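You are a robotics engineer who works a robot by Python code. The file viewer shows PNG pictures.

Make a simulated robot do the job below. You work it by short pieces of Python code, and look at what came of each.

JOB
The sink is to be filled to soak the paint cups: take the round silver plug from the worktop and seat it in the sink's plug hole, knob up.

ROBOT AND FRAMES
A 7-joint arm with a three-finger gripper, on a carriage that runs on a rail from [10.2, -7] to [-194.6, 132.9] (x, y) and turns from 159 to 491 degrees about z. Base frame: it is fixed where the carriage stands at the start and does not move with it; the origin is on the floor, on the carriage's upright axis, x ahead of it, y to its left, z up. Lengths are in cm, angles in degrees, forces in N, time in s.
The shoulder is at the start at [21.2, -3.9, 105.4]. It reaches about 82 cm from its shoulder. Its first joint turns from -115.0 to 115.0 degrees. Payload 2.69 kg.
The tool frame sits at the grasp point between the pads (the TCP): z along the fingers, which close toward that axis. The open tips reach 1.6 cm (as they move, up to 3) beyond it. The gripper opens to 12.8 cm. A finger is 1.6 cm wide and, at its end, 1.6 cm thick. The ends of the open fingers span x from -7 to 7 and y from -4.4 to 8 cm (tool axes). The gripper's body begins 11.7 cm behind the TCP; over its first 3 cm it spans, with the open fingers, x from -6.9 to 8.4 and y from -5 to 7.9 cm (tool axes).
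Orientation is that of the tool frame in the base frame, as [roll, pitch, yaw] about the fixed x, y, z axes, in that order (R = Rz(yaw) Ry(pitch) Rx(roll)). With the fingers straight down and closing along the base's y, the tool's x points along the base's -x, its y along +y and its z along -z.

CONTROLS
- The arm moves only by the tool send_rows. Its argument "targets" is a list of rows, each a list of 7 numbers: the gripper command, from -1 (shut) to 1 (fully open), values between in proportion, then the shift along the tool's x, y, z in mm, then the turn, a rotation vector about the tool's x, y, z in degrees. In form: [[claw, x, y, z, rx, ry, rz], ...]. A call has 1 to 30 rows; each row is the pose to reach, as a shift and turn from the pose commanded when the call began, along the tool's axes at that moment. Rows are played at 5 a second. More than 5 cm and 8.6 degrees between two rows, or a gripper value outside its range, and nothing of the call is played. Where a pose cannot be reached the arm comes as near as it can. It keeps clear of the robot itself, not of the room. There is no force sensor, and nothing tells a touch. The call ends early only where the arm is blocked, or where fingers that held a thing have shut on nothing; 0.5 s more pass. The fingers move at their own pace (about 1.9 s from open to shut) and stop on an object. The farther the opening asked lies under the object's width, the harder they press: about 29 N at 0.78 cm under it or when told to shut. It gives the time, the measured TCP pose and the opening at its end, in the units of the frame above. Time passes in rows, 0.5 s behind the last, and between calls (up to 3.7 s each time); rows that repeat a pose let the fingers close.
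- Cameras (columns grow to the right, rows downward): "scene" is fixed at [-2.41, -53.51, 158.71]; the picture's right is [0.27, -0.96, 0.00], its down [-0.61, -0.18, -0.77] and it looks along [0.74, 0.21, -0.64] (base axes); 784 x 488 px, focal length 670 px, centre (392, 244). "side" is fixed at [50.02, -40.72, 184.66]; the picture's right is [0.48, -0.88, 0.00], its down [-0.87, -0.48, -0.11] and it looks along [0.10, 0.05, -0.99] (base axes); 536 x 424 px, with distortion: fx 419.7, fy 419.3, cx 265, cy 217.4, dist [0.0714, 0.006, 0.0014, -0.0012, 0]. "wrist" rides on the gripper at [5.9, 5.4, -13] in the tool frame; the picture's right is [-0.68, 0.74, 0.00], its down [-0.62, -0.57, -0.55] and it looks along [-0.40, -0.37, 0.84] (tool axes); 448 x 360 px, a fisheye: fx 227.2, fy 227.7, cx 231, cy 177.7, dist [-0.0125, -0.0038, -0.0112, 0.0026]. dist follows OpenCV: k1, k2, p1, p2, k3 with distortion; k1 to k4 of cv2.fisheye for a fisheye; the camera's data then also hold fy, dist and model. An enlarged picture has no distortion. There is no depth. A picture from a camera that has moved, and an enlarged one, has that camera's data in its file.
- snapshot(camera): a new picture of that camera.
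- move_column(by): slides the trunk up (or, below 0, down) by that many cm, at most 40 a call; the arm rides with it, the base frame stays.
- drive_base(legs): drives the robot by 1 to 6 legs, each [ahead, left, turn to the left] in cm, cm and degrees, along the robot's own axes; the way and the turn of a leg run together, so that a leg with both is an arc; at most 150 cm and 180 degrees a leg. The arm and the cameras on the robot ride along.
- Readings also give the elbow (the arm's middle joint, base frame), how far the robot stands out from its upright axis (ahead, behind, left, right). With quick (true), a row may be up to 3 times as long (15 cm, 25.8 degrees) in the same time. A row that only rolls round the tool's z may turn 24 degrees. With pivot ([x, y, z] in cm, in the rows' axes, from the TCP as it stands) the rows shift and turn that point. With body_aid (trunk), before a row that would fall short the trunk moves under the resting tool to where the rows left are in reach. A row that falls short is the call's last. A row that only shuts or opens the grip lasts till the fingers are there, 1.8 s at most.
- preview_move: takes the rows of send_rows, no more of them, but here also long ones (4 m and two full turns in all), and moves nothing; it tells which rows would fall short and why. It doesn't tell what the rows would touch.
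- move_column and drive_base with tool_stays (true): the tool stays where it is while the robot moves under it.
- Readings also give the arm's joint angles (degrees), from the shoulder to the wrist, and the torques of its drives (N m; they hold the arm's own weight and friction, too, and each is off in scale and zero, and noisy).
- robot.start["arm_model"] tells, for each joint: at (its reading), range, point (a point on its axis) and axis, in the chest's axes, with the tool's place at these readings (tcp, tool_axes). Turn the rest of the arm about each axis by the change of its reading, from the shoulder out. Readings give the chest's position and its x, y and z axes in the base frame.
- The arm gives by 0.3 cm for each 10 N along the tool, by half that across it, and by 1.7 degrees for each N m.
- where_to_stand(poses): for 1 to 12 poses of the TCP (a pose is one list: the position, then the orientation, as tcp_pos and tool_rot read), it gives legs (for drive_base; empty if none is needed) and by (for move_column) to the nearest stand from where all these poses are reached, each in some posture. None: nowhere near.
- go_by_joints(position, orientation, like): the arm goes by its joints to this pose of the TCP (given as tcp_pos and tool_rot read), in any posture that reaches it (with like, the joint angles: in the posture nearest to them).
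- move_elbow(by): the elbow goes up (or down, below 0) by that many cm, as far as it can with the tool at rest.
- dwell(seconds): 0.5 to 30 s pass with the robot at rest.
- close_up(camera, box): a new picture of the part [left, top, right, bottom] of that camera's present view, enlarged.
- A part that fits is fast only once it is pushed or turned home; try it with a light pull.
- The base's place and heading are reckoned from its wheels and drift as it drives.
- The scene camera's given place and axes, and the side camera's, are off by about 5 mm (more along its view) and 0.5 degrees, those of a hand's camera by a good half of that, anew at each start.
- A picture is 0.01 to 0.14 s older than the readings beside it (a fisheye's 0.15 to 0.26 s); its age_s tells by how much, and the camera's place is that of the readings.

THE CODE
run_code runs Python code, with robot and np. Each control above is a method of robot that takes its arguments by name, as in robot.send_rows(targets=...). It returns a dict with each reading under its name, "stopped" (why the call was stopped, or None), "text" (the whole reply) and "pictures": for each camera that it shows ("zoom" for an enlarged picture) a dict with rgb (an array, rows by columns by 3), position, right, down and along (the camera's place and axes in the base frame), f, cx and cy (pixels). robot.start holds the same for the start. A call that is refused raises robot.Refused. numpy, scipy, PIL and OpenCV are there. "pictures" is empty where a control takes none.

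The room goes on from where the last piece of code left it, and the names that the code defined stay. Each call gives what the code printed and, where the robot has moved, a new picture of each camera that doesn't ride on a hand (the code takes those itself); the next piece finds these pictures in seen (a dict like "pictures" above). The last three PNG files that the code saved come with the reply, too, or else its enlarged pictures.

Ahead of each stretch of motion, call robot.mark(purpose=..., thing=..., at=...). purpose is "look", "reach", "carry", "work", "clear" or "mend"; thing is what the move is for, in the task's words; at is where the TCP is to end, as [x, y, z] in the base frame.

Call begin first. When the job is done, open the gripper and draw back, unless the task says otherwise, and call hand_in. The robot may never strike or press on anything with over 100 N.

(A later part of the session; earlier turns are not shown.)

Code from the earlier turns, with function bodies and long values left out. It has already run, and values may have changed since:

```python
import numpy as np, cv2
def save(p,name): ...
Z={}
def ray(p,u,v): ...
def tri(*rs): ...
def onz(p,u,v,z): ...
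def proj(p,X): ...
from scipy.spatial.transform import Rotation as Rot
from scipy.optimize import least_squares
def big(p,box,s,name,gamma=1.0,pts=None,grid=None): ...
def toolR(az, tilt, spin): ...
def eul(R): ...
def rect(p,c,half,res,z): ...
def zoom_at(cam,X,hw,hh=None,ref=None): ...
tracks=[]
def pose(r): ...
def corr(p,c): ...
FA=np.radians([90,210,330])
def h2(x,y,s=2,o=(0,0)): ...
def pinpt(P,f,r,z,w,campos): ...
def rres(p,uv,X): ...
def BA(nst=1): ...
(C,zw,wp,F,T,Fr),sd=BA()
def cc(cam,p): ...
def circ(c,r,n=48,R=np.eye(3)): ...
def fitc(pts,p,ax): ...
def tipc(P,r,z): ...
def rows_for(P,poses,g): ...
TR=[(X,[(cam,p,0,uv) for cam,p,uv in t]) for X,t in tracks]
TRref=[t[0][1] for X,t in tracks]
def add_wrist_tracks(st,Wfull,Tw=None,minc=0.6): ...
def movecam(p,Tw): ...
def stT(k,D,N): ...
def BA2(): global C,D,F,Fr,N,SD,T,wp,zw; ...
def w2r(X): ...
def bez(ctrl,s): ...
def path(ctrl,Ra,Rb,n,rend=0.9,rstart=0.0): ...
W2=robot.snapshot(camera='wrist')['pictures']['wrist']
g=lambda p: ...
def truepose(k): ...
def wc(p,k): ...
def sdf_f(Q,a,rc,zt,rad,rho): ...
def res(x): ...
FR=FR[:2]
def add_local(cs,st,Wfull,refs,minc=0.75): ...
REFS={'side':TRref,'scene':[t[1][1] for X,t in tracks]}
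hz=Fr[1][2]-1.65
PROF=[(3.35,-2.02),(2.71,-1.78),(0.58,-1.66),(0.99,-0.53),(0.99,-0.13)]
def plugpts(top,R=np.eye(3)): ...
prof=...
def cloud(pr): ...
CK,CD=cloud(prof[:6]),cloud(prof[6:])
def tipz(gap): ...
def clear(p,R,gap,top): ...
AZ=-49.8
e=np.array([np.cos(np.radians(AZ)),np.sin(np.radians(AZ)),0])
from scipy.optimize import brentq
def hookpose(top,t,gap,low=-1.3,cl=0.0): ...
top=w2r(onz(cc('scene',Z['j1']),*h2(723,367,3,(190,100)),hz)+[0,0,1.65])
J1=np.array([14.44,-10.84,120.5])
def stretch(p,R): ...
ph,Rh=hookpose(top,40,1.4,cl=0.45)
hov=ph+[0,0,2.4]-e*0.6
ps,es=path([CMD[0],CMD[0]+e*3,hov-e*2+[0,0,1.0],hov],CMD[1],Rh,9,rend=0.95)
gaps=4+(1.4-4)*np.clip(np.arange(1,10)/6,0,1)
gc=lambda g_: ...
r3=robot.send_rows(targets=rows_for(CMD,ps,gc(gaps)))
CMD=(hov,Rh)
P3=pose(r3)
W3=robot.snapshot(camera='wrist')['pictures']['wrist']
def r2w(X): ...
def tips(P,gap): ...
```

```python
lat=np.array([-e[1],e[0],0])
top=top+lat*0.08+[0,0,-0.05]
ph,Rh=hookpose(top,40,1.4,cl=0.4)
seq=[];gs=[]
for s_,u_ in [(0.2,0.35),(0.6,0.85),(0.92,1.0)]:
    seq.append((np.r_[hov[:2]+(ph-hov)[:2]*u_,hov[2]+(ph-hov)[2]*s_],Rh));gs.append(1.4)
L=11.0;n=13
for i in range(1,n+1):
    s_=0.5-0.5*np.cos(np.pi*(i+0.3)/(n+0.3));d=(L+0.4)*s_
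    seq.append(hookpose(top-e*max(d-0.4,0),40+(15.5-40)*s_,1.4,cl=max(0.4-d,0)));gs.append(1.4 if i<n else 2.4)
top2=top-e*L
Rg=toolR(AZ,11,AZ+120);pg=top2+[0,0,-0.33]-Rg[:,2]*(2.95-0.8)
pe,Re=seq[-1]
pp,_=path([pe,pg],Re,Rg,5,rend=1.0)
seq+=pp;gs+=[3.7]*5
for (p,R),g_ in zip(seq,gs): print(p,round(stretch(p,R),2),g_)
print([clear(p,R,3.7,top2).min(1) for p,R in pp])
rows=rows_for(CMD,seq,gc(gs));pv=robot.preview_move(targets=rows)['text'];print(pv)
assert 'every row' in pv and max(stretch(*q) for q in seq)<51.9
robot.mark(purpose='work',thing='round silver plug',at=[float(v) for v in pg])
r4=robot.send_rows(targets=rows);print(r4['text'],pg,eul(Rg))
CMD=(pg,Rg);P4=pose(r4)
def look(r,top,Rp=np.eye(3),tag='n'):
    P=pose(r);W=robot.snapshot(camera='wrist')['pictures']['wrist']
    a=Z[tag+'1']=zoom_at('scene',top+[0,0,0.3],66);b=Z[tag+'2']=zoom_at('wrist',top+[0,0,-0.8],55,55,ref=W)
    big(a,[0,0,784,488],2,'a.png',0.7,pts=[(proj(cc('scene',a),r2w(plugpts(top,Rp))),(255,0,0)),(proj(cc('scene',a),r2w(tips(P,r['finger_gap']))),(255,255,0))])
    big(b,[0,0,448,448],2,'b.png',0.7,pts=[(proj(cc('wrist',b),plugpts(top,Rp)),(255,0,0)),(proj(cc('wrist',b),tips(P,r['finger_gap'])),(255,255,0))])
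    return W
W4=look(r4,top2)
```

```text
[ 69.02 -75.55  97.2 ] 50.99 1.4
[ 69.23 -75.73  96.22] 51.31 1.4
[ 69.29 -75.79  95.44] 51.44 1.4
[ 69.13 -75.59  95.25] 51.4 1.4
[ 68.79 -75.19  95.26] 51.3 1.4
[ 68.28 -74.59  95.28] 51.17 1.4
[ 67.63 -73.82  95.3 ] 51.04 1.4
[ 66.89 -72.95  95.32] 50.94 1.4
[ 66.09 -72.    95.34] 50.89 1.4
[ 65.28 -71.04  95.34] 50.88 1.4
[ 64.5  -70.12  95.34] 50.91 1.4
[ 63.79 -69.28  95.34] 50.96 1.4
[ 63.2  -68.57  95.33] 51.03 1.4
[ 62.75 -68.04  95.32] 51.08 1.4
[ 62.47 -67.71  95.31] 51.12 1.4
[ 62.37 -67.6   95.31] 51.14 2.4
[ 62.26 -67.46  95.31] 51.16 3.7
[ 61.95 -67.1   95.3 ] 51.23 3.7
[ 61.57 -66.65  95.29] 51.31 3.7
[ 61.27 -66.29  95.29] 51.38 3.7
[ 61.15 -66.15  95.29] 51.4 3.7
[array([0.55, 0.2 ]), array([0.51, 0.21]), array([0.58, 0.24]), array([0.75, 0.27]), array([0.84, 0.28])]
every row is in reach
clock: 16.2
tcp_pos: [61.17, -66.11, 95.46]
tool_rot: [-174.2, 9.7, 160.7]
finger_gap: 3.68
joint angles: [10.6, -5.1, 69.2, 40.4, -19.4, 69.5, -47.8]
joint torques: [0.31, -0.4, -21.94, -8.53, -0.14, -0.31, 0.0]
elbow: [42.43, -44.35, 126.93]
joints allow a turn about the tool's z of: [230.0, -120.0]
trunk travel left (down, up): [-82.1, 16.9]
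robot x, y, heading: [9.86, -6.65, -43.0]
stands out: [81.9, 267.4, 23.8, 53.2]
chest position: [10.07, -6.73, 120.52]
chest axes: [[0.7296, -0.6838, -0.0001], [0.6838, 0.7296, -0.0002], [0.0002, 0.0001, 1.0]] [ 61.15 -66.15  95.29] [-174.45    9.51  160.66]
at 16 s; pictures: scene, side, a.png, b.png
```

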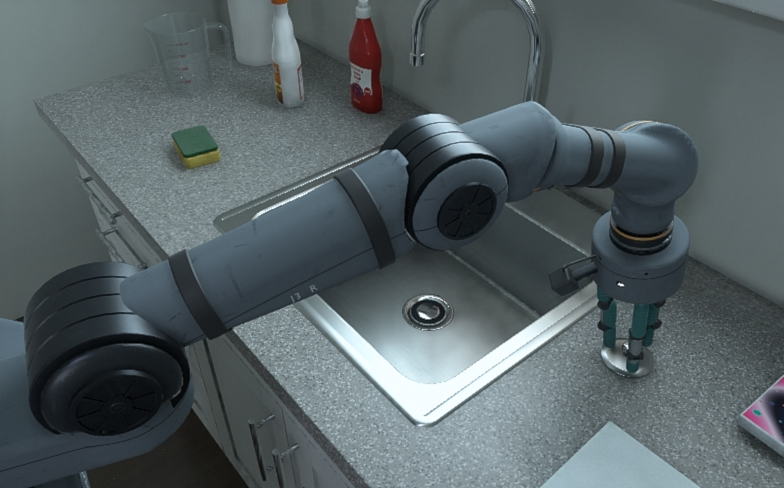

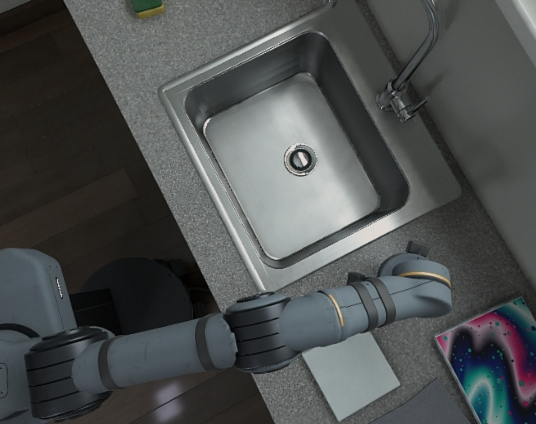

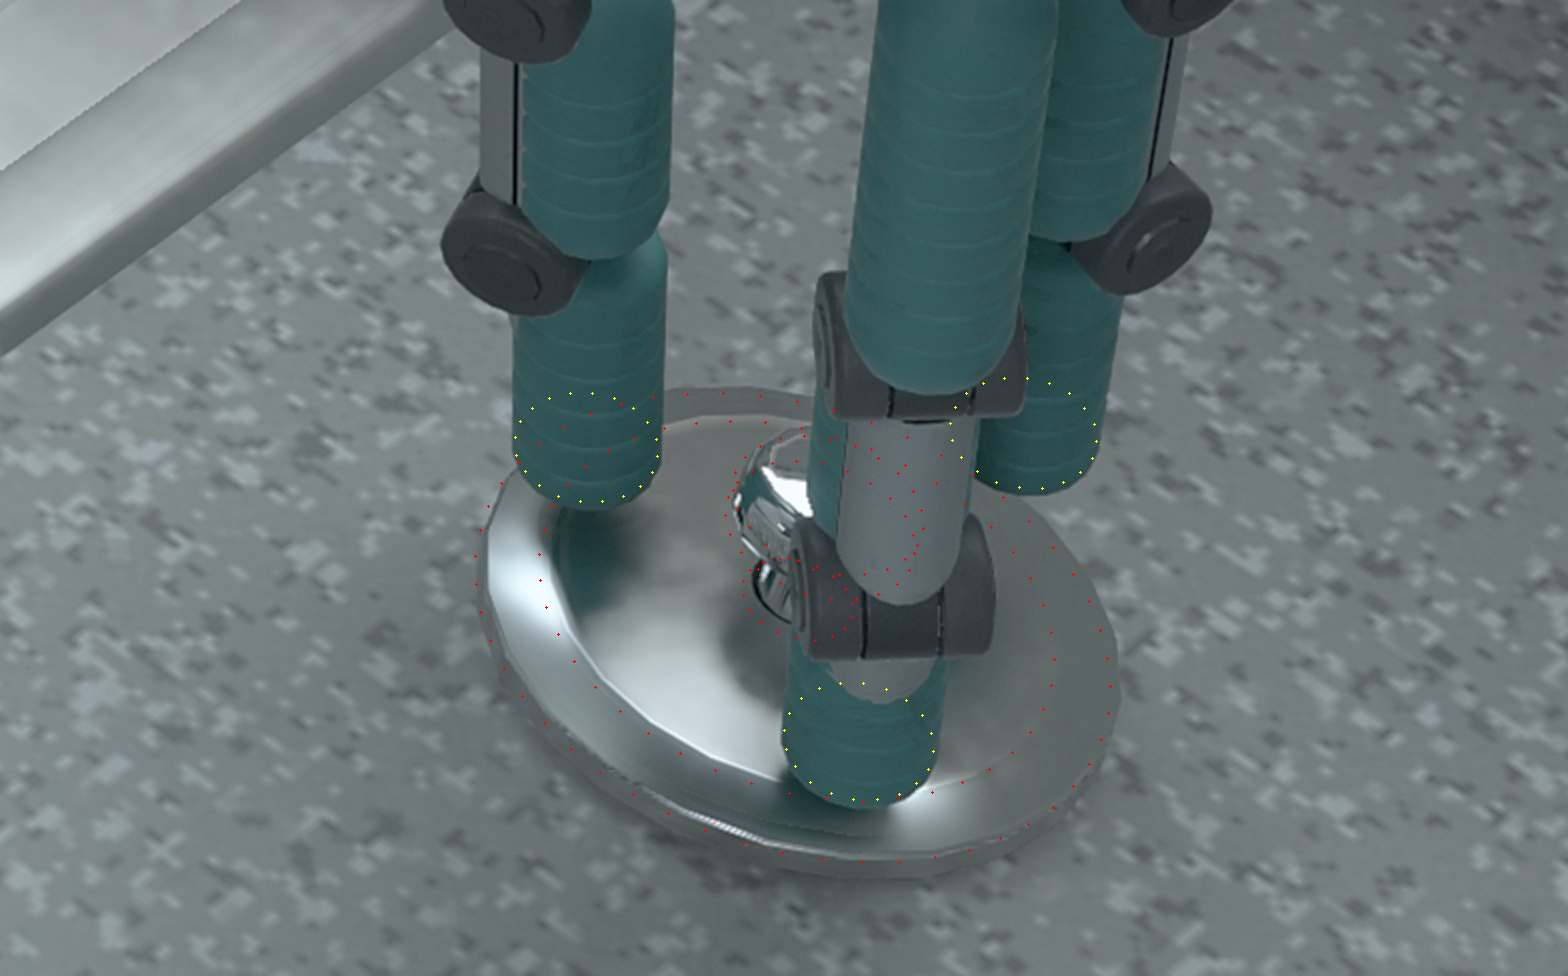

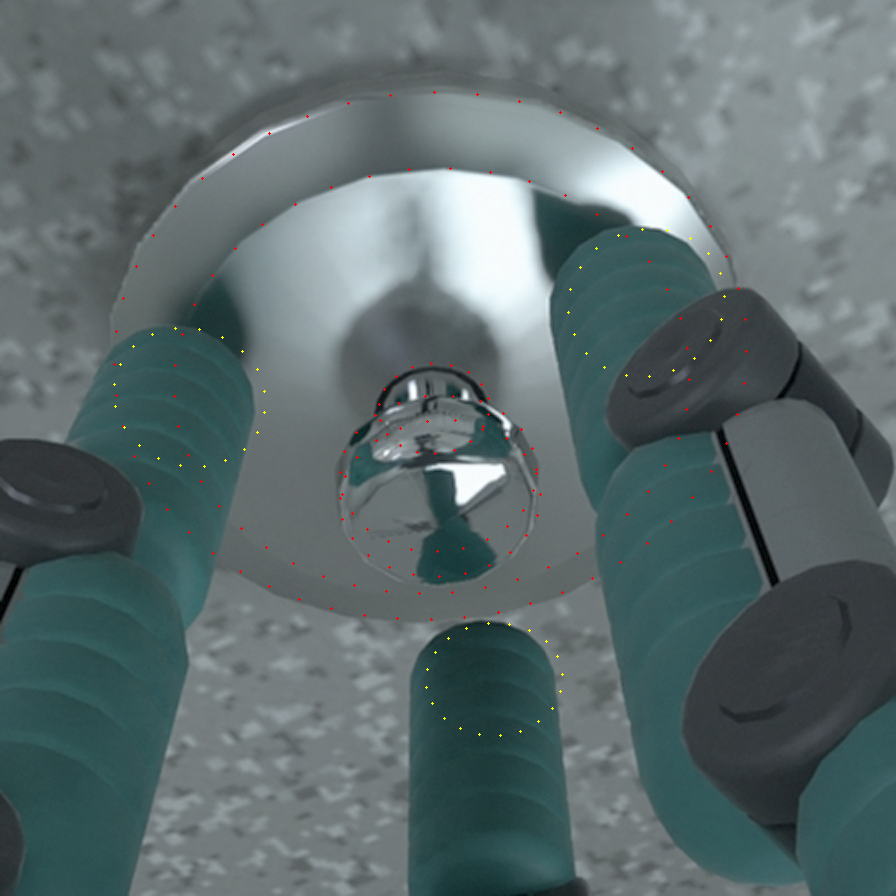

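```python
pg2=pg+Rg@np.array([-0.68,0.74,0])*0.1+[0,0,-0.2]
robot.mark(purpose='reach',thing='round silver plug',at=[float(v) for v in pg2])
r5=robot.send_rows(targets=rows_for(CMD,[(pg2,Rg)]*3,[gc(2.9),-1,-1]));print(r5['text'],pg2)
CMD=(pg2,Rg);P5=pose(r5)
W5=look(r5,top2,tag='o')
```

```text
clock: 17.3
tcp_pos: [61.11, -66.04, 95.32]
tool_rot: [-174.4, 9.7, 160.7]
finger_gap: 2.07
joint angles: [10.5, -5.1, 69.6, 40.0, -19.4, 69.6, -47.8]
joint torques: [-0.05, -0.59, -21.9, -8.58, -0.1, -0.33, -0.06]
elbow: [42.28, -44.92, 127.16]
joints allow a turn about the tool's z of: [230.0, -120.0]
trunk travel left (down, up): [-82.1, 16.9]
robot x, y, heading: [9.86, -6.65, -43.0]
stands out: [82.0, 267.4, 23.8, 53.2]
chest position: [10.05, -6.73, 120.52]
chest axes: [[0.7296, -0.6838, 0.0001], [0.6838, 0.7296, 0.0], [0.0, 0.0001, 1.0]] [ 61.24 -66.1   95.09]
at 17 s; pictures: scene, side, a.png, b.png
```

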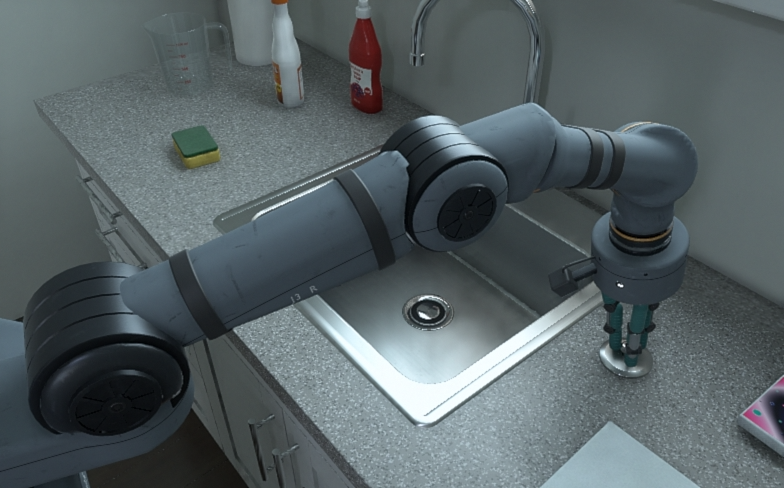

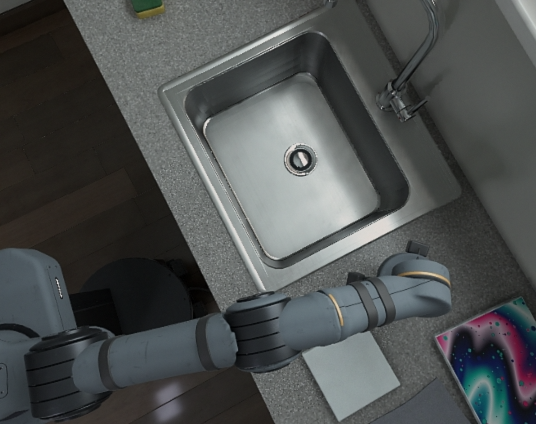

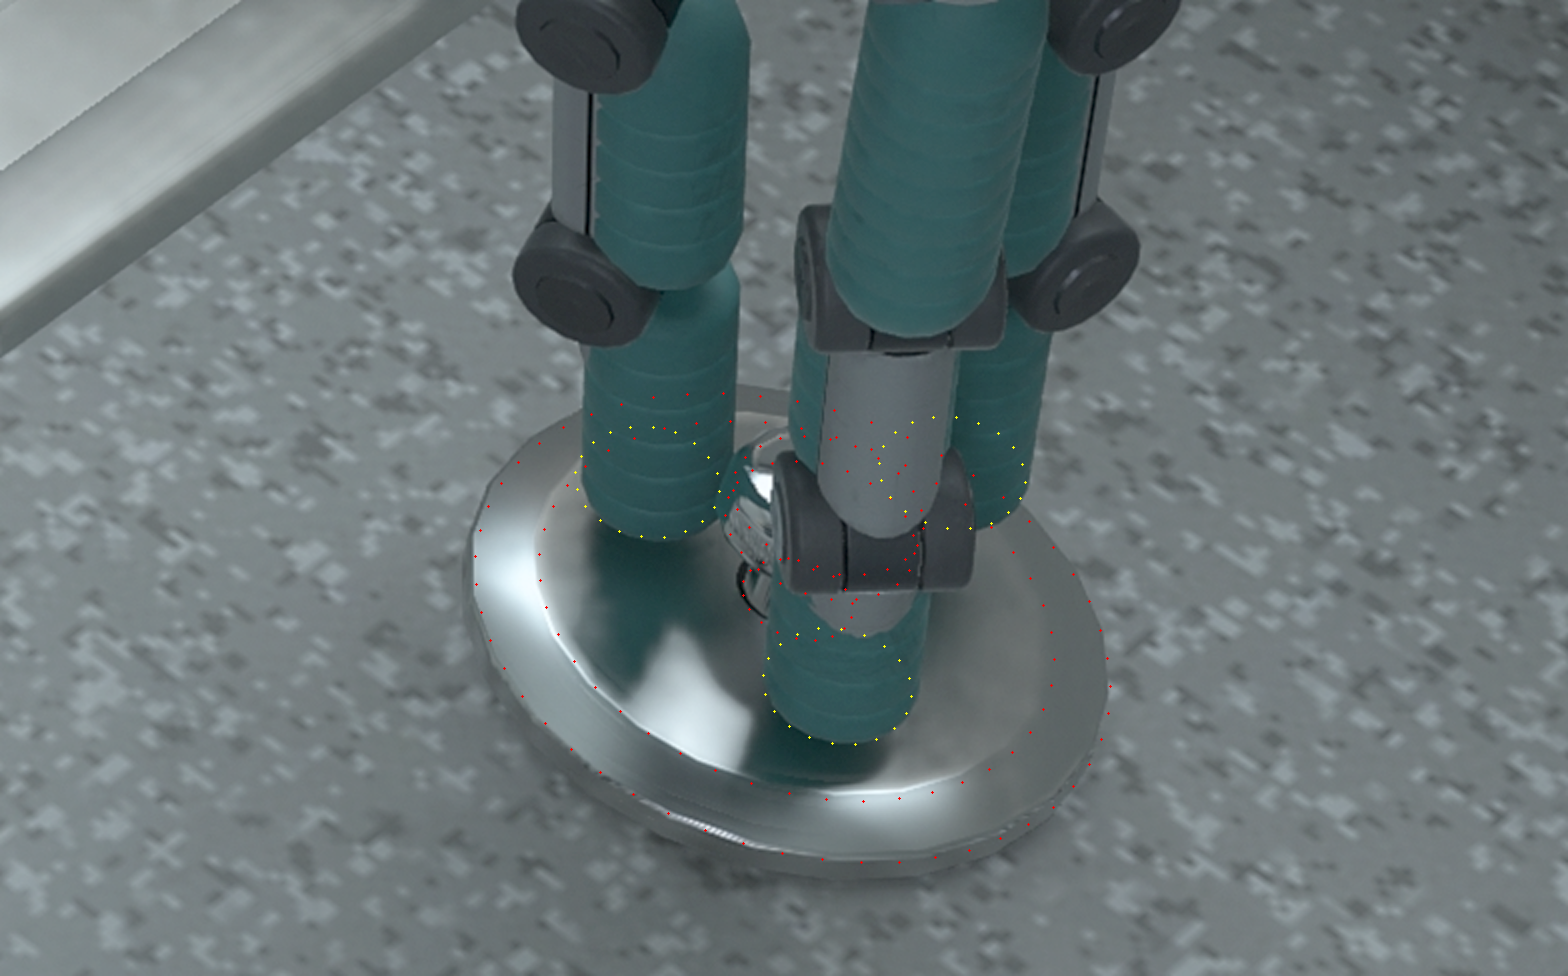

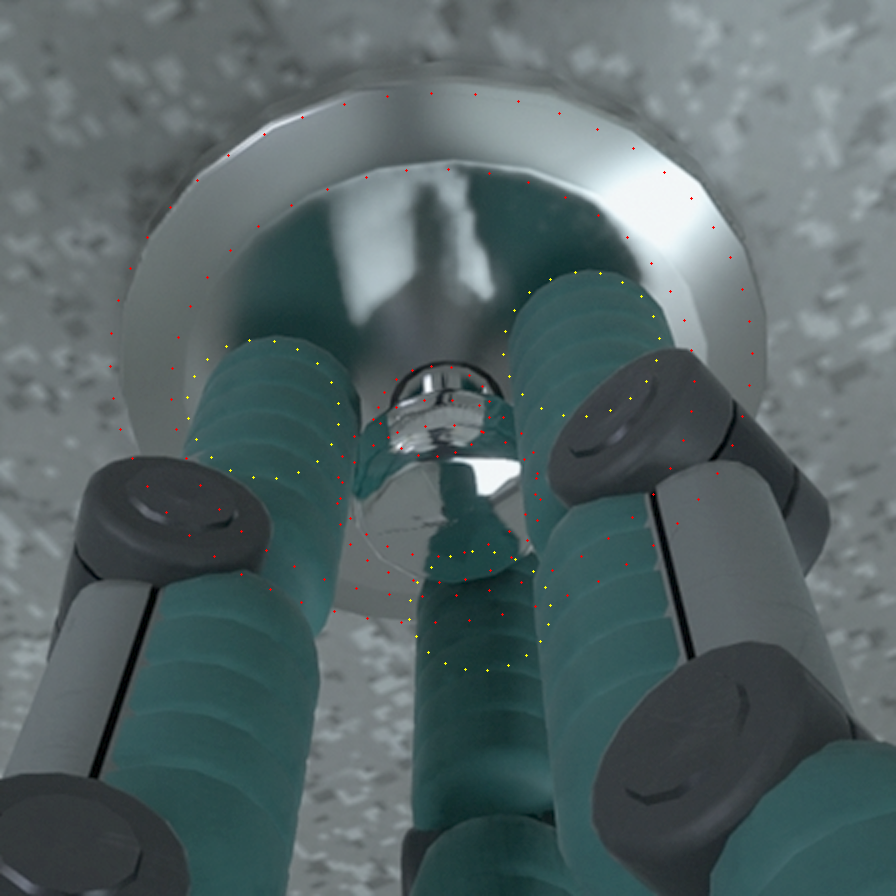

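```python
HOLE=w2r(Fr[0]);print(HOLE)
top2=top2+lat*0.08
off_cmd=Rg.T@(top2-pg2)   # knob top in the commanded tool frame
AZ2=-21.5;Rp=toolR(AZ2,11,AZ2+120)
pplace=HOLE+[0,0,2.4]-Rp@off_cmd
hv=pplace+[0,0,3.2]
dirh=(hv-pg2)*[1,1,0];dirh/=np.linalg.norm(dirh)
ps,es=path([pg2,pg2+[0,0,9]-e*0.5,pg2+[0,0,9]+dirh*14,hv+[0,0,26]-dirh*2,hv+[0,0,9],hv],Rg,Rp,24,rend=0.85,rstart=0.1)
for p,R in ps: print(p,round(stretch(p,R),2),'along',round((p-pg2)@dirh,1),'plug bottom',round(p[2]-4.0,1))
rows=rows_for(CMD,ps,-1)
pv=robot.preview_move(targets=rows+rows_for(CMD,[(pplace-[0,0,0.8],Rp)],-1))['text'];print(pv,stretch(pplace-[0,0,0.8],Rp))
assert 'every row' in pv and all(p[2]-4.0>93.5 for p,R in ps if 4<(p-pg2)@dirh<20) and max(stretch(*q) for q in ps)<51.9
robot.mark(purpose='carry',thing='round silver plug',at=[float(v) for v in pplace])
r6=robot.send_rows(targets=rows);print(r6['text'],hv,eul(Rp))
CMD=(hv,Rp);P6=pose(r6)
top6=hv+Rp@off_cmd
W6=robot.snapshot(camera='wrist')['pictures']['wrist']
Z['p1']=zoom_at('scene',HOLE+[0,0,3],66);Z['p2']=zoom_at('wrist',HOLE+[0,0,2.5],62,62,ref=W6)
def holepts(H): return np.vstack([circ(H+[0,0,0.05],4.56,64),circ(H+[0,0,0.05],3.05,48)])
big(Z['p1'],[0,0,784,488],2,'a.png',0.7,pts=[(proj(cc('scene',Z['p1']),r2w(plugpts(top6))),(255,0,0)),(proj(cc('scene',Z['p1']),r2w(holepts(HOLE))),(255,255,0))])
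big(Z['p2'],[0,0,448,448],3,'b.png',0.7,pts=[(proj(cc('wrist',Z['p2']),plugpts(top6)),(255,0,0)),(proj(cc('wrist',Z['p2']),holepts(HOLE)),(255,255,0))])
```

```text
[ 79.06 -35.97  74.13]
[ 61.23 -66.09  95.31] 51.41 along 0.0 plug bottom 91.3
[ 61.24 -66.02  95.97] 51.39 along 0.1 plug bottom 92.0
[ 61.33 -65.77  97.03] 51.33 along 0.3 plug bottom 93.0
[ 61.63 -65.15  98.36] 51.18 along 1.0 plug bottom 94.4
[ 62.24 -64.01  99.73] 50.9 along 2.3 plug bottom 95.7
[ 63.18 -62.36 100.92] 50.5 along 4.2 plug bottom 96.9
[ 64.37 -60.3  101.84] 50.02 along 6.6 plug bottom 97.8
[ 65.76 -57.92 102.48] 49.52 along 9.3 plug bottom 98.5
[ 67.29 -55.31 102.83] 49.02 along 12.4 plug bottom 98.8
[ 68.92 -52.54 102.84] 48.57 along 15.6 plug bottom 98.8
[ 70.6  -49.68 102.48] 48.18 along 18.9 plug bottom 98.5
[ 72.27 -46.84 101.68] 47.87 along 22.2 plug bottom 97.7
[ 73.85 -44.14 100.39] 47.64 along 25.3 plug bottom 96.4
[ 75.27 -41.72  98.59] 47.51 along 28.1 plug bottom 94.6
[ 76.43 -39.72  96.36] 47.47 along 30.4 plug bottom 92.4
[ 77.31 -38.22  93.86] 47.54 along 32.2 plug bottom 89.9
[ 77.91 -37.18  91.3 ] 47.71 along 33.4 plug bottom 87.3
[ 78.3  -36.52  88.87] 47.96 along 34.2 plug bottom 84.9
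[ 78.52 -36.13  86.67] 48.27 along 34.6 plug bottom 82.7
[ 78.63 -35.93  84.8 ] 48.58 along 34.8 plug bottom 80.8
[ 78.69 -35.84  83.3 ] 48.87 along 34.9 plug bottom 79.3
[ 78.7  -35.81  82.2 ] 49.11 along 35.0 plug bottom 78.2
[ 78.71 -35.81  81.54] 49.26 along 35.0 plug bottom 77.5
[ 78.71 -35.81  81.32] 49.31 along 35.0 plug bottom 77.3
every row is in reach 50.410345588441395
clock: 22.6
tcp_pos: [78.7, -35.71, 81.53]
tool_rot: [-174.5, 9.4, -171.1]
finger_gap: 2.08
joint angles: [-7.7, -18.8, 80.5, 51.1, -12.9, 43.7, -35.2]
joint torques: [0.49, -0.59, -22.39, -7.42, -0.08, -0.46, 0.0]
elbow: [54.9, -28.32, 121.66]
joints allow a turn about the tool's z of: [220.0, -130.0]
trunk travel left (down, up): [-82.1, 16.9]
robot x, y, heading: [9.86, -6.65, -43.0]
stands out: [74.8, 267.4, 32.2, 53.2]
chest position: [10.06, -6.74, 120.52]
chest axes: [[0.7296, -0.6839, -0.0001], [0.6839, 0.7296, -0.0001], [0.0001, 0.0, 1.0]] [ 78.71 -35.81  81.32] [-174.45    9.51 -171.04]
at 23 s; pictures: scene, side, a.png, b.png
```

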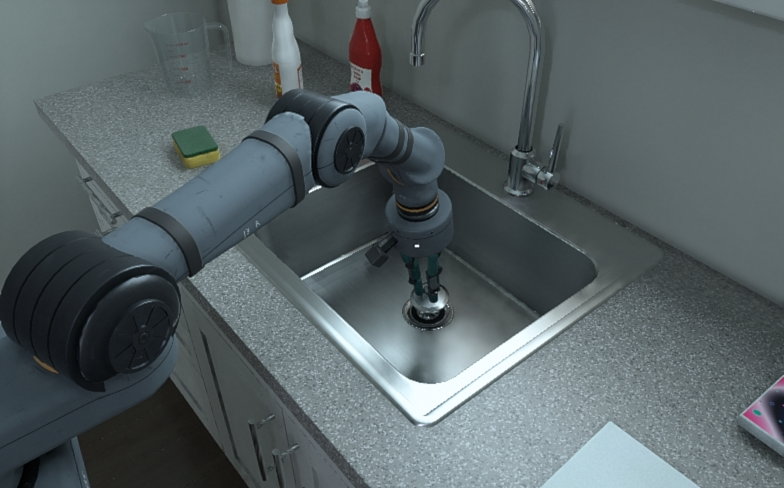

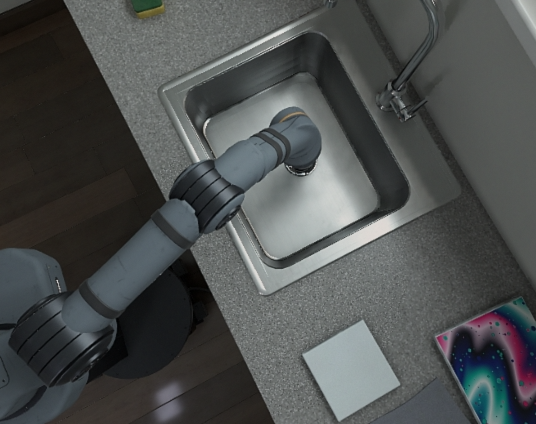

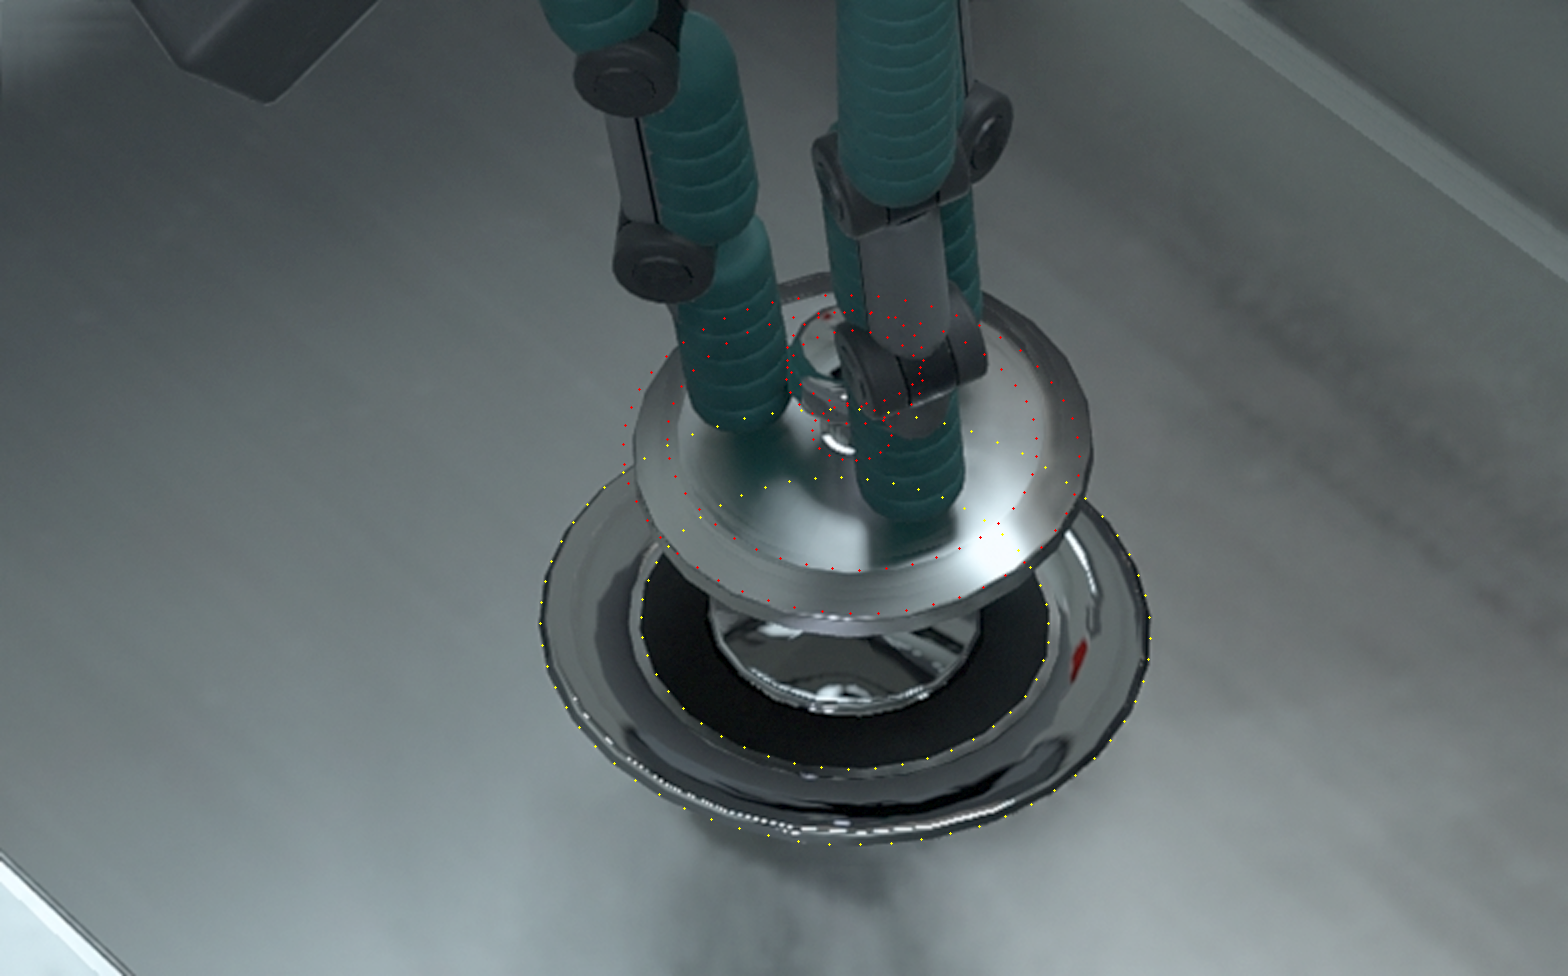

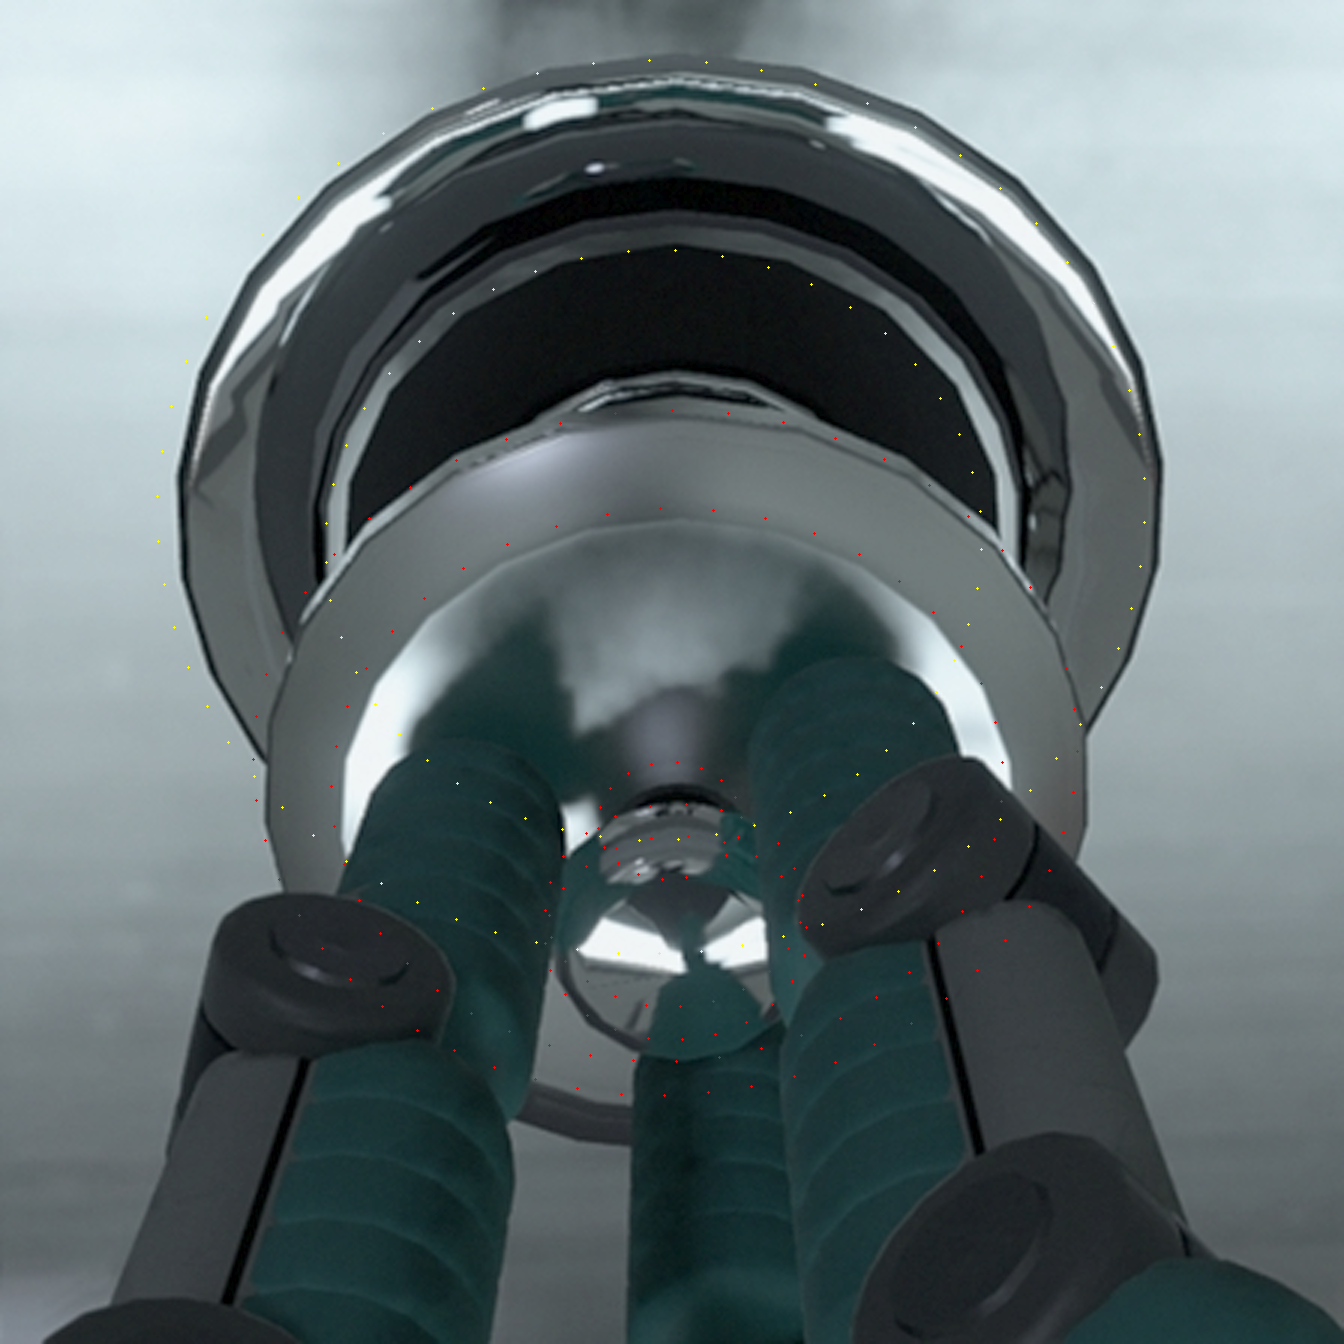

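```python
def circres(p,pts,s,c,n,r):
    o=[]
    for q in pts:
        oo,d=ray(p,*h2(*q,s));X=oo+d*((c-oo)@n)/(d@n);o.append(np.linalg.norm(X-c)-r)
    return o
def sc_r(p):  # scene camera in the reading frame
    c=np.array([10.,-6.8,0]);Rd=Rot.from_euler('z',D[2],degrees=True).as_matrix()
    return movecam(cc('scene',p),(Rd.T,c-Rd.T@(c+[D[0],D[1],0])))
s_rim=[(634,452),(650,375),(790,280),(828,272),(985,291),(1030,320),(1065,357),(1088,410),(1092,450),(1082,497),(1035,563),(940,607),(840,616),(740,594),(665,537),(642,495)]
s_bev=[(678,440),(690,490),(760,552),(850,572),(950,555),(1047,435),(790,302),(828,292)]
w_rim=[(268,800),(272,720),(300,630),(345,560),(470,465),(570,428),(680,418),(790,430),(890,460),(1000,540),(1060,640),(1086,740),(1083,830),(520,1120),(580,1139),(630,1144)]
w_bev=[(343,830),(346,765),(375,685),(500,565),(580,530),(680,519),(780,530),(860,565),(980,683),(1008,760),(535,1079),(580,1098),(630,1107)]
w_out=[(177,490),(183,580),(200,375),(248,272),(322,187),(560,65),(680,54),(800,65),(1022,180),(1095,268),(1140,365),(1163,470),(1158,570),(1130,660),(1090,730),(262,755)]
w_blk=[(348,540),(352,480),(378,415),(425,355),(515,283),(600,253),(680,246),(760,255),(850,290),(920,345),(970,415),(995,500)]
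ps_,pw_=sc_r(Z['p1']),cc('wrist',Z['p2'])
up=np.array([0,0,1.])
def nrm(x): return Rot.from_rotvec(np.radians([x[0],x[1],0])).apply(up)
def plugres(p,rim,bev,s,t,n): return circres(p,rim,s,t-2.02*n,n,3.36)+circres(p,bev,s,t-1.78*n,n,2.71)
for nm,a in [('scene',(ps_,s_rim,s_bev,2)),('wrist',(pw_,w_rim,w_bev,3))]:
    s=least_squares(lambda x:plugres(*a,x[:3],nrm(x[3:])),np.r_[top6,0,0]);print(nm,s.x,np.abs(s.fun).max())
s=least_squares(lambda x:circres(pw_,w_out,3,x+[0,0,.05],up,4.57)+circres(pw_,w_blk,3,x+[0,0,.07],up,3.05),HOLE);print('hole by wrist',s.x,np.abs(s.fun).max())
def res(x):
    pw=dict(pw_);pw['position']=pw_['position']+x[5:8];n=nrm(x[3:5]);H=HOLE+x[8]*(HOLE-ps_['position'])/np.linalg.norm(HOLE-ps_['position'])
    return np.r_[np.array(plugres(ps_,s_rim,s_bev,2,x[:3],n)+plugres(pw,w_rim,w_bev,3,x[:3],n)+circres(pw,w_out,3,H+[0,0,.05],up,4.57)+circres(pw,w_blk,3,H+[0,0,.07],up,3.05))/0.03,x[5:8]/0.2,x[8]/0.3]
s=least_squares(res,np.r_[top6,0,0,0,0,0,0]);print('joint',s.x,np.abs(s.fun).max())
tp,npl=s.x[:3],nrm(s.x[3:5]);H2=HOLE+s.x[8]*(HOLE-ps_['position'])/np.linalg.norm(HOLE-ps_['position'])
print('normal',npl,'tilt',np.degrees(np.arccos(npl[2])),'to tool',np.degrees(np.arccos(-npl@Rp[:,2])),'bottom',tp-2.4*npl,'hole',H2)
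ax=np.cross(npl,up);Rc=Rot.from_rotvec(ax/np.linalg.norm(ax)*np.arcsin(np.linalg.norm(ax))).as_matrix()
Rf=Rc@Rp;pf=H2+Rc@(hv-(tp-2.4*npl));print(pf,eul(Rf),stretch(pf,Rf),stretch(pf+[0,0,3],Rf))
print(robot.preview_move(targets=rows_for(CMD,[(pf+[0,0,1.5],Rf),(pf,Rf),(pf-[0,0,0.5],Rf)],-1))['text'])
```

```text
scene [ 78.47 -36.14  80.36  -1.77  -5.91] 0.06338837024177968
wrist [ 79.01 -35.87  79.91  -2.94  -5.92] 0.05723621958065328
hole by wrist [ 79.15 -35.81  74.04] 0.024449945593574718
joint [ 78.92 -36.04  79.91  -2.16  -6.5   -0.06  -0.15  -0.01   0.03] 2.7317937177493423
normal [-0.11  0.04  0.99] tilt 6.847160371064858 to tool 4.179331073118891 bottom [ 79.19 -36.13  77.53] hole [ 79.08 -35.96  74.11]
[ 79.03 -35.78  77.94] [-177.59    3.42 -171.39] 53.546164924852775 52.80535955467042
would fall short: row 1, 2, 3 (row 1: the arm can't take that pose from this posture; short by 0.4 cm and 1.0 degrees; the last pose is in reach with the trunk moved by -5.0 cm; with body_aid the robot looks for a place from which the rows are in reach)
at 23 s; pictures: scene, side
```

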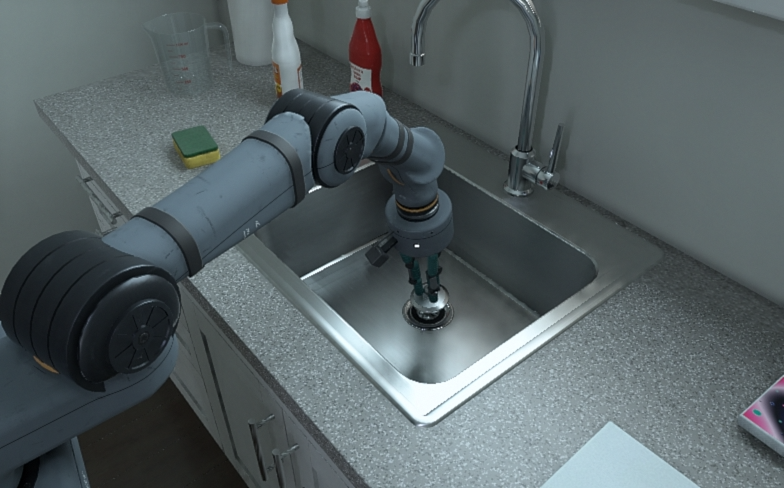

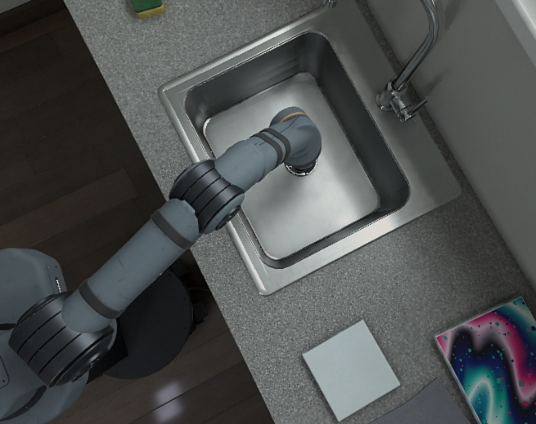

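```python
robot.mark(purpose='carry',thing='round silver plug',at=[float(v) for v in pf])
r7=robot.move_column(by=-12,tool_stays=True);print(r7['text'])
Z['q1']=zoom_at('scene',HOLE+[0,0,3],66);Z['q2']=zoom_at('wrist',HOLE+[0,0,2.5],62,62,ref=W6)
def shift(a,b,box):
    m=cv2.matchTemplate(g(b),g(a)[box[1]:box[3],box[0]:box[2]],cv2.TM_CCOEFF_NORMED);_,mx,_,l=cv2.minMaxLoc(m);return round(mx,2),np.array(l)-box[:2]
print('scene plug',shift(Z['p1'],Z['q1'],[320,140,545,305]),'wrist hole',shift(Z['p2'],Z['q2'],[70,20,380,130]),'wrist plug',shift(Z['p2'],Z['q2'],[110,170,340,300]))
Rpl=Rc.T
big(Z['q1'],[0,0,784,488],2,'a.png',0.7,pts=[(proj(ps_,plugpts(tp,Rpl)),(255,0,0)),(proj(ps_,holepts(H2)),(255,255,0))])
pw2=dict(pw_);pw2['position']=pw_['position']+s.x[5:8]
big(Z['q2'],[0,0,448,448],3,'b.png',0.7,pts=[(proj(pw2,plugpts(tp,Rpl)),(255,0,0)),(proj(pw2,holepts(H2)),(255,255,0))])
print(robot.preview_move(targets=rows_for(CMD,[(pf+[0,0,1.5],Rf),(pf,Rf),(pf-[0,0,0.5],Rf)],-1))['text'])
```

```text
clock: 24.9
tcp_pos: [78.79, -35.94, 81.5]
tool_rot: [-174.4, 9.4, -171.1]
finger_gap: 2.08
joint angles: [-4.0, -23.6, 63.5, 57.8, -16.5, 55.9, -37.8]
joint torques: [-0.87, -0.32, -21.06, -8.69, -0.03, -0.38, -0.11]
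elbow: [52.75, -28.16, 118.15]
trunk travel left (down, up): [-70.1, 28.9]
robot x, y, heading: [9.86, -6.65, -43.0]
stands out: [74.8, 267.4, 32.1, 53.2]
chest position: [9.97, -6.83, 108.39]
chest axes: [[0.7296, -0.6839, 0.0], [0.6839, 0.7296, 0.0001], [-0.0001, 0.0, 1.0]]
scene plug (0.99, array([ 0, -2])) wrist hole (1.0, array([-1,  0])) wrist plug (1.0, array([0, 0]))
every row is in reach
at 25 s; pictures: scene, side, a.png, b.png
```

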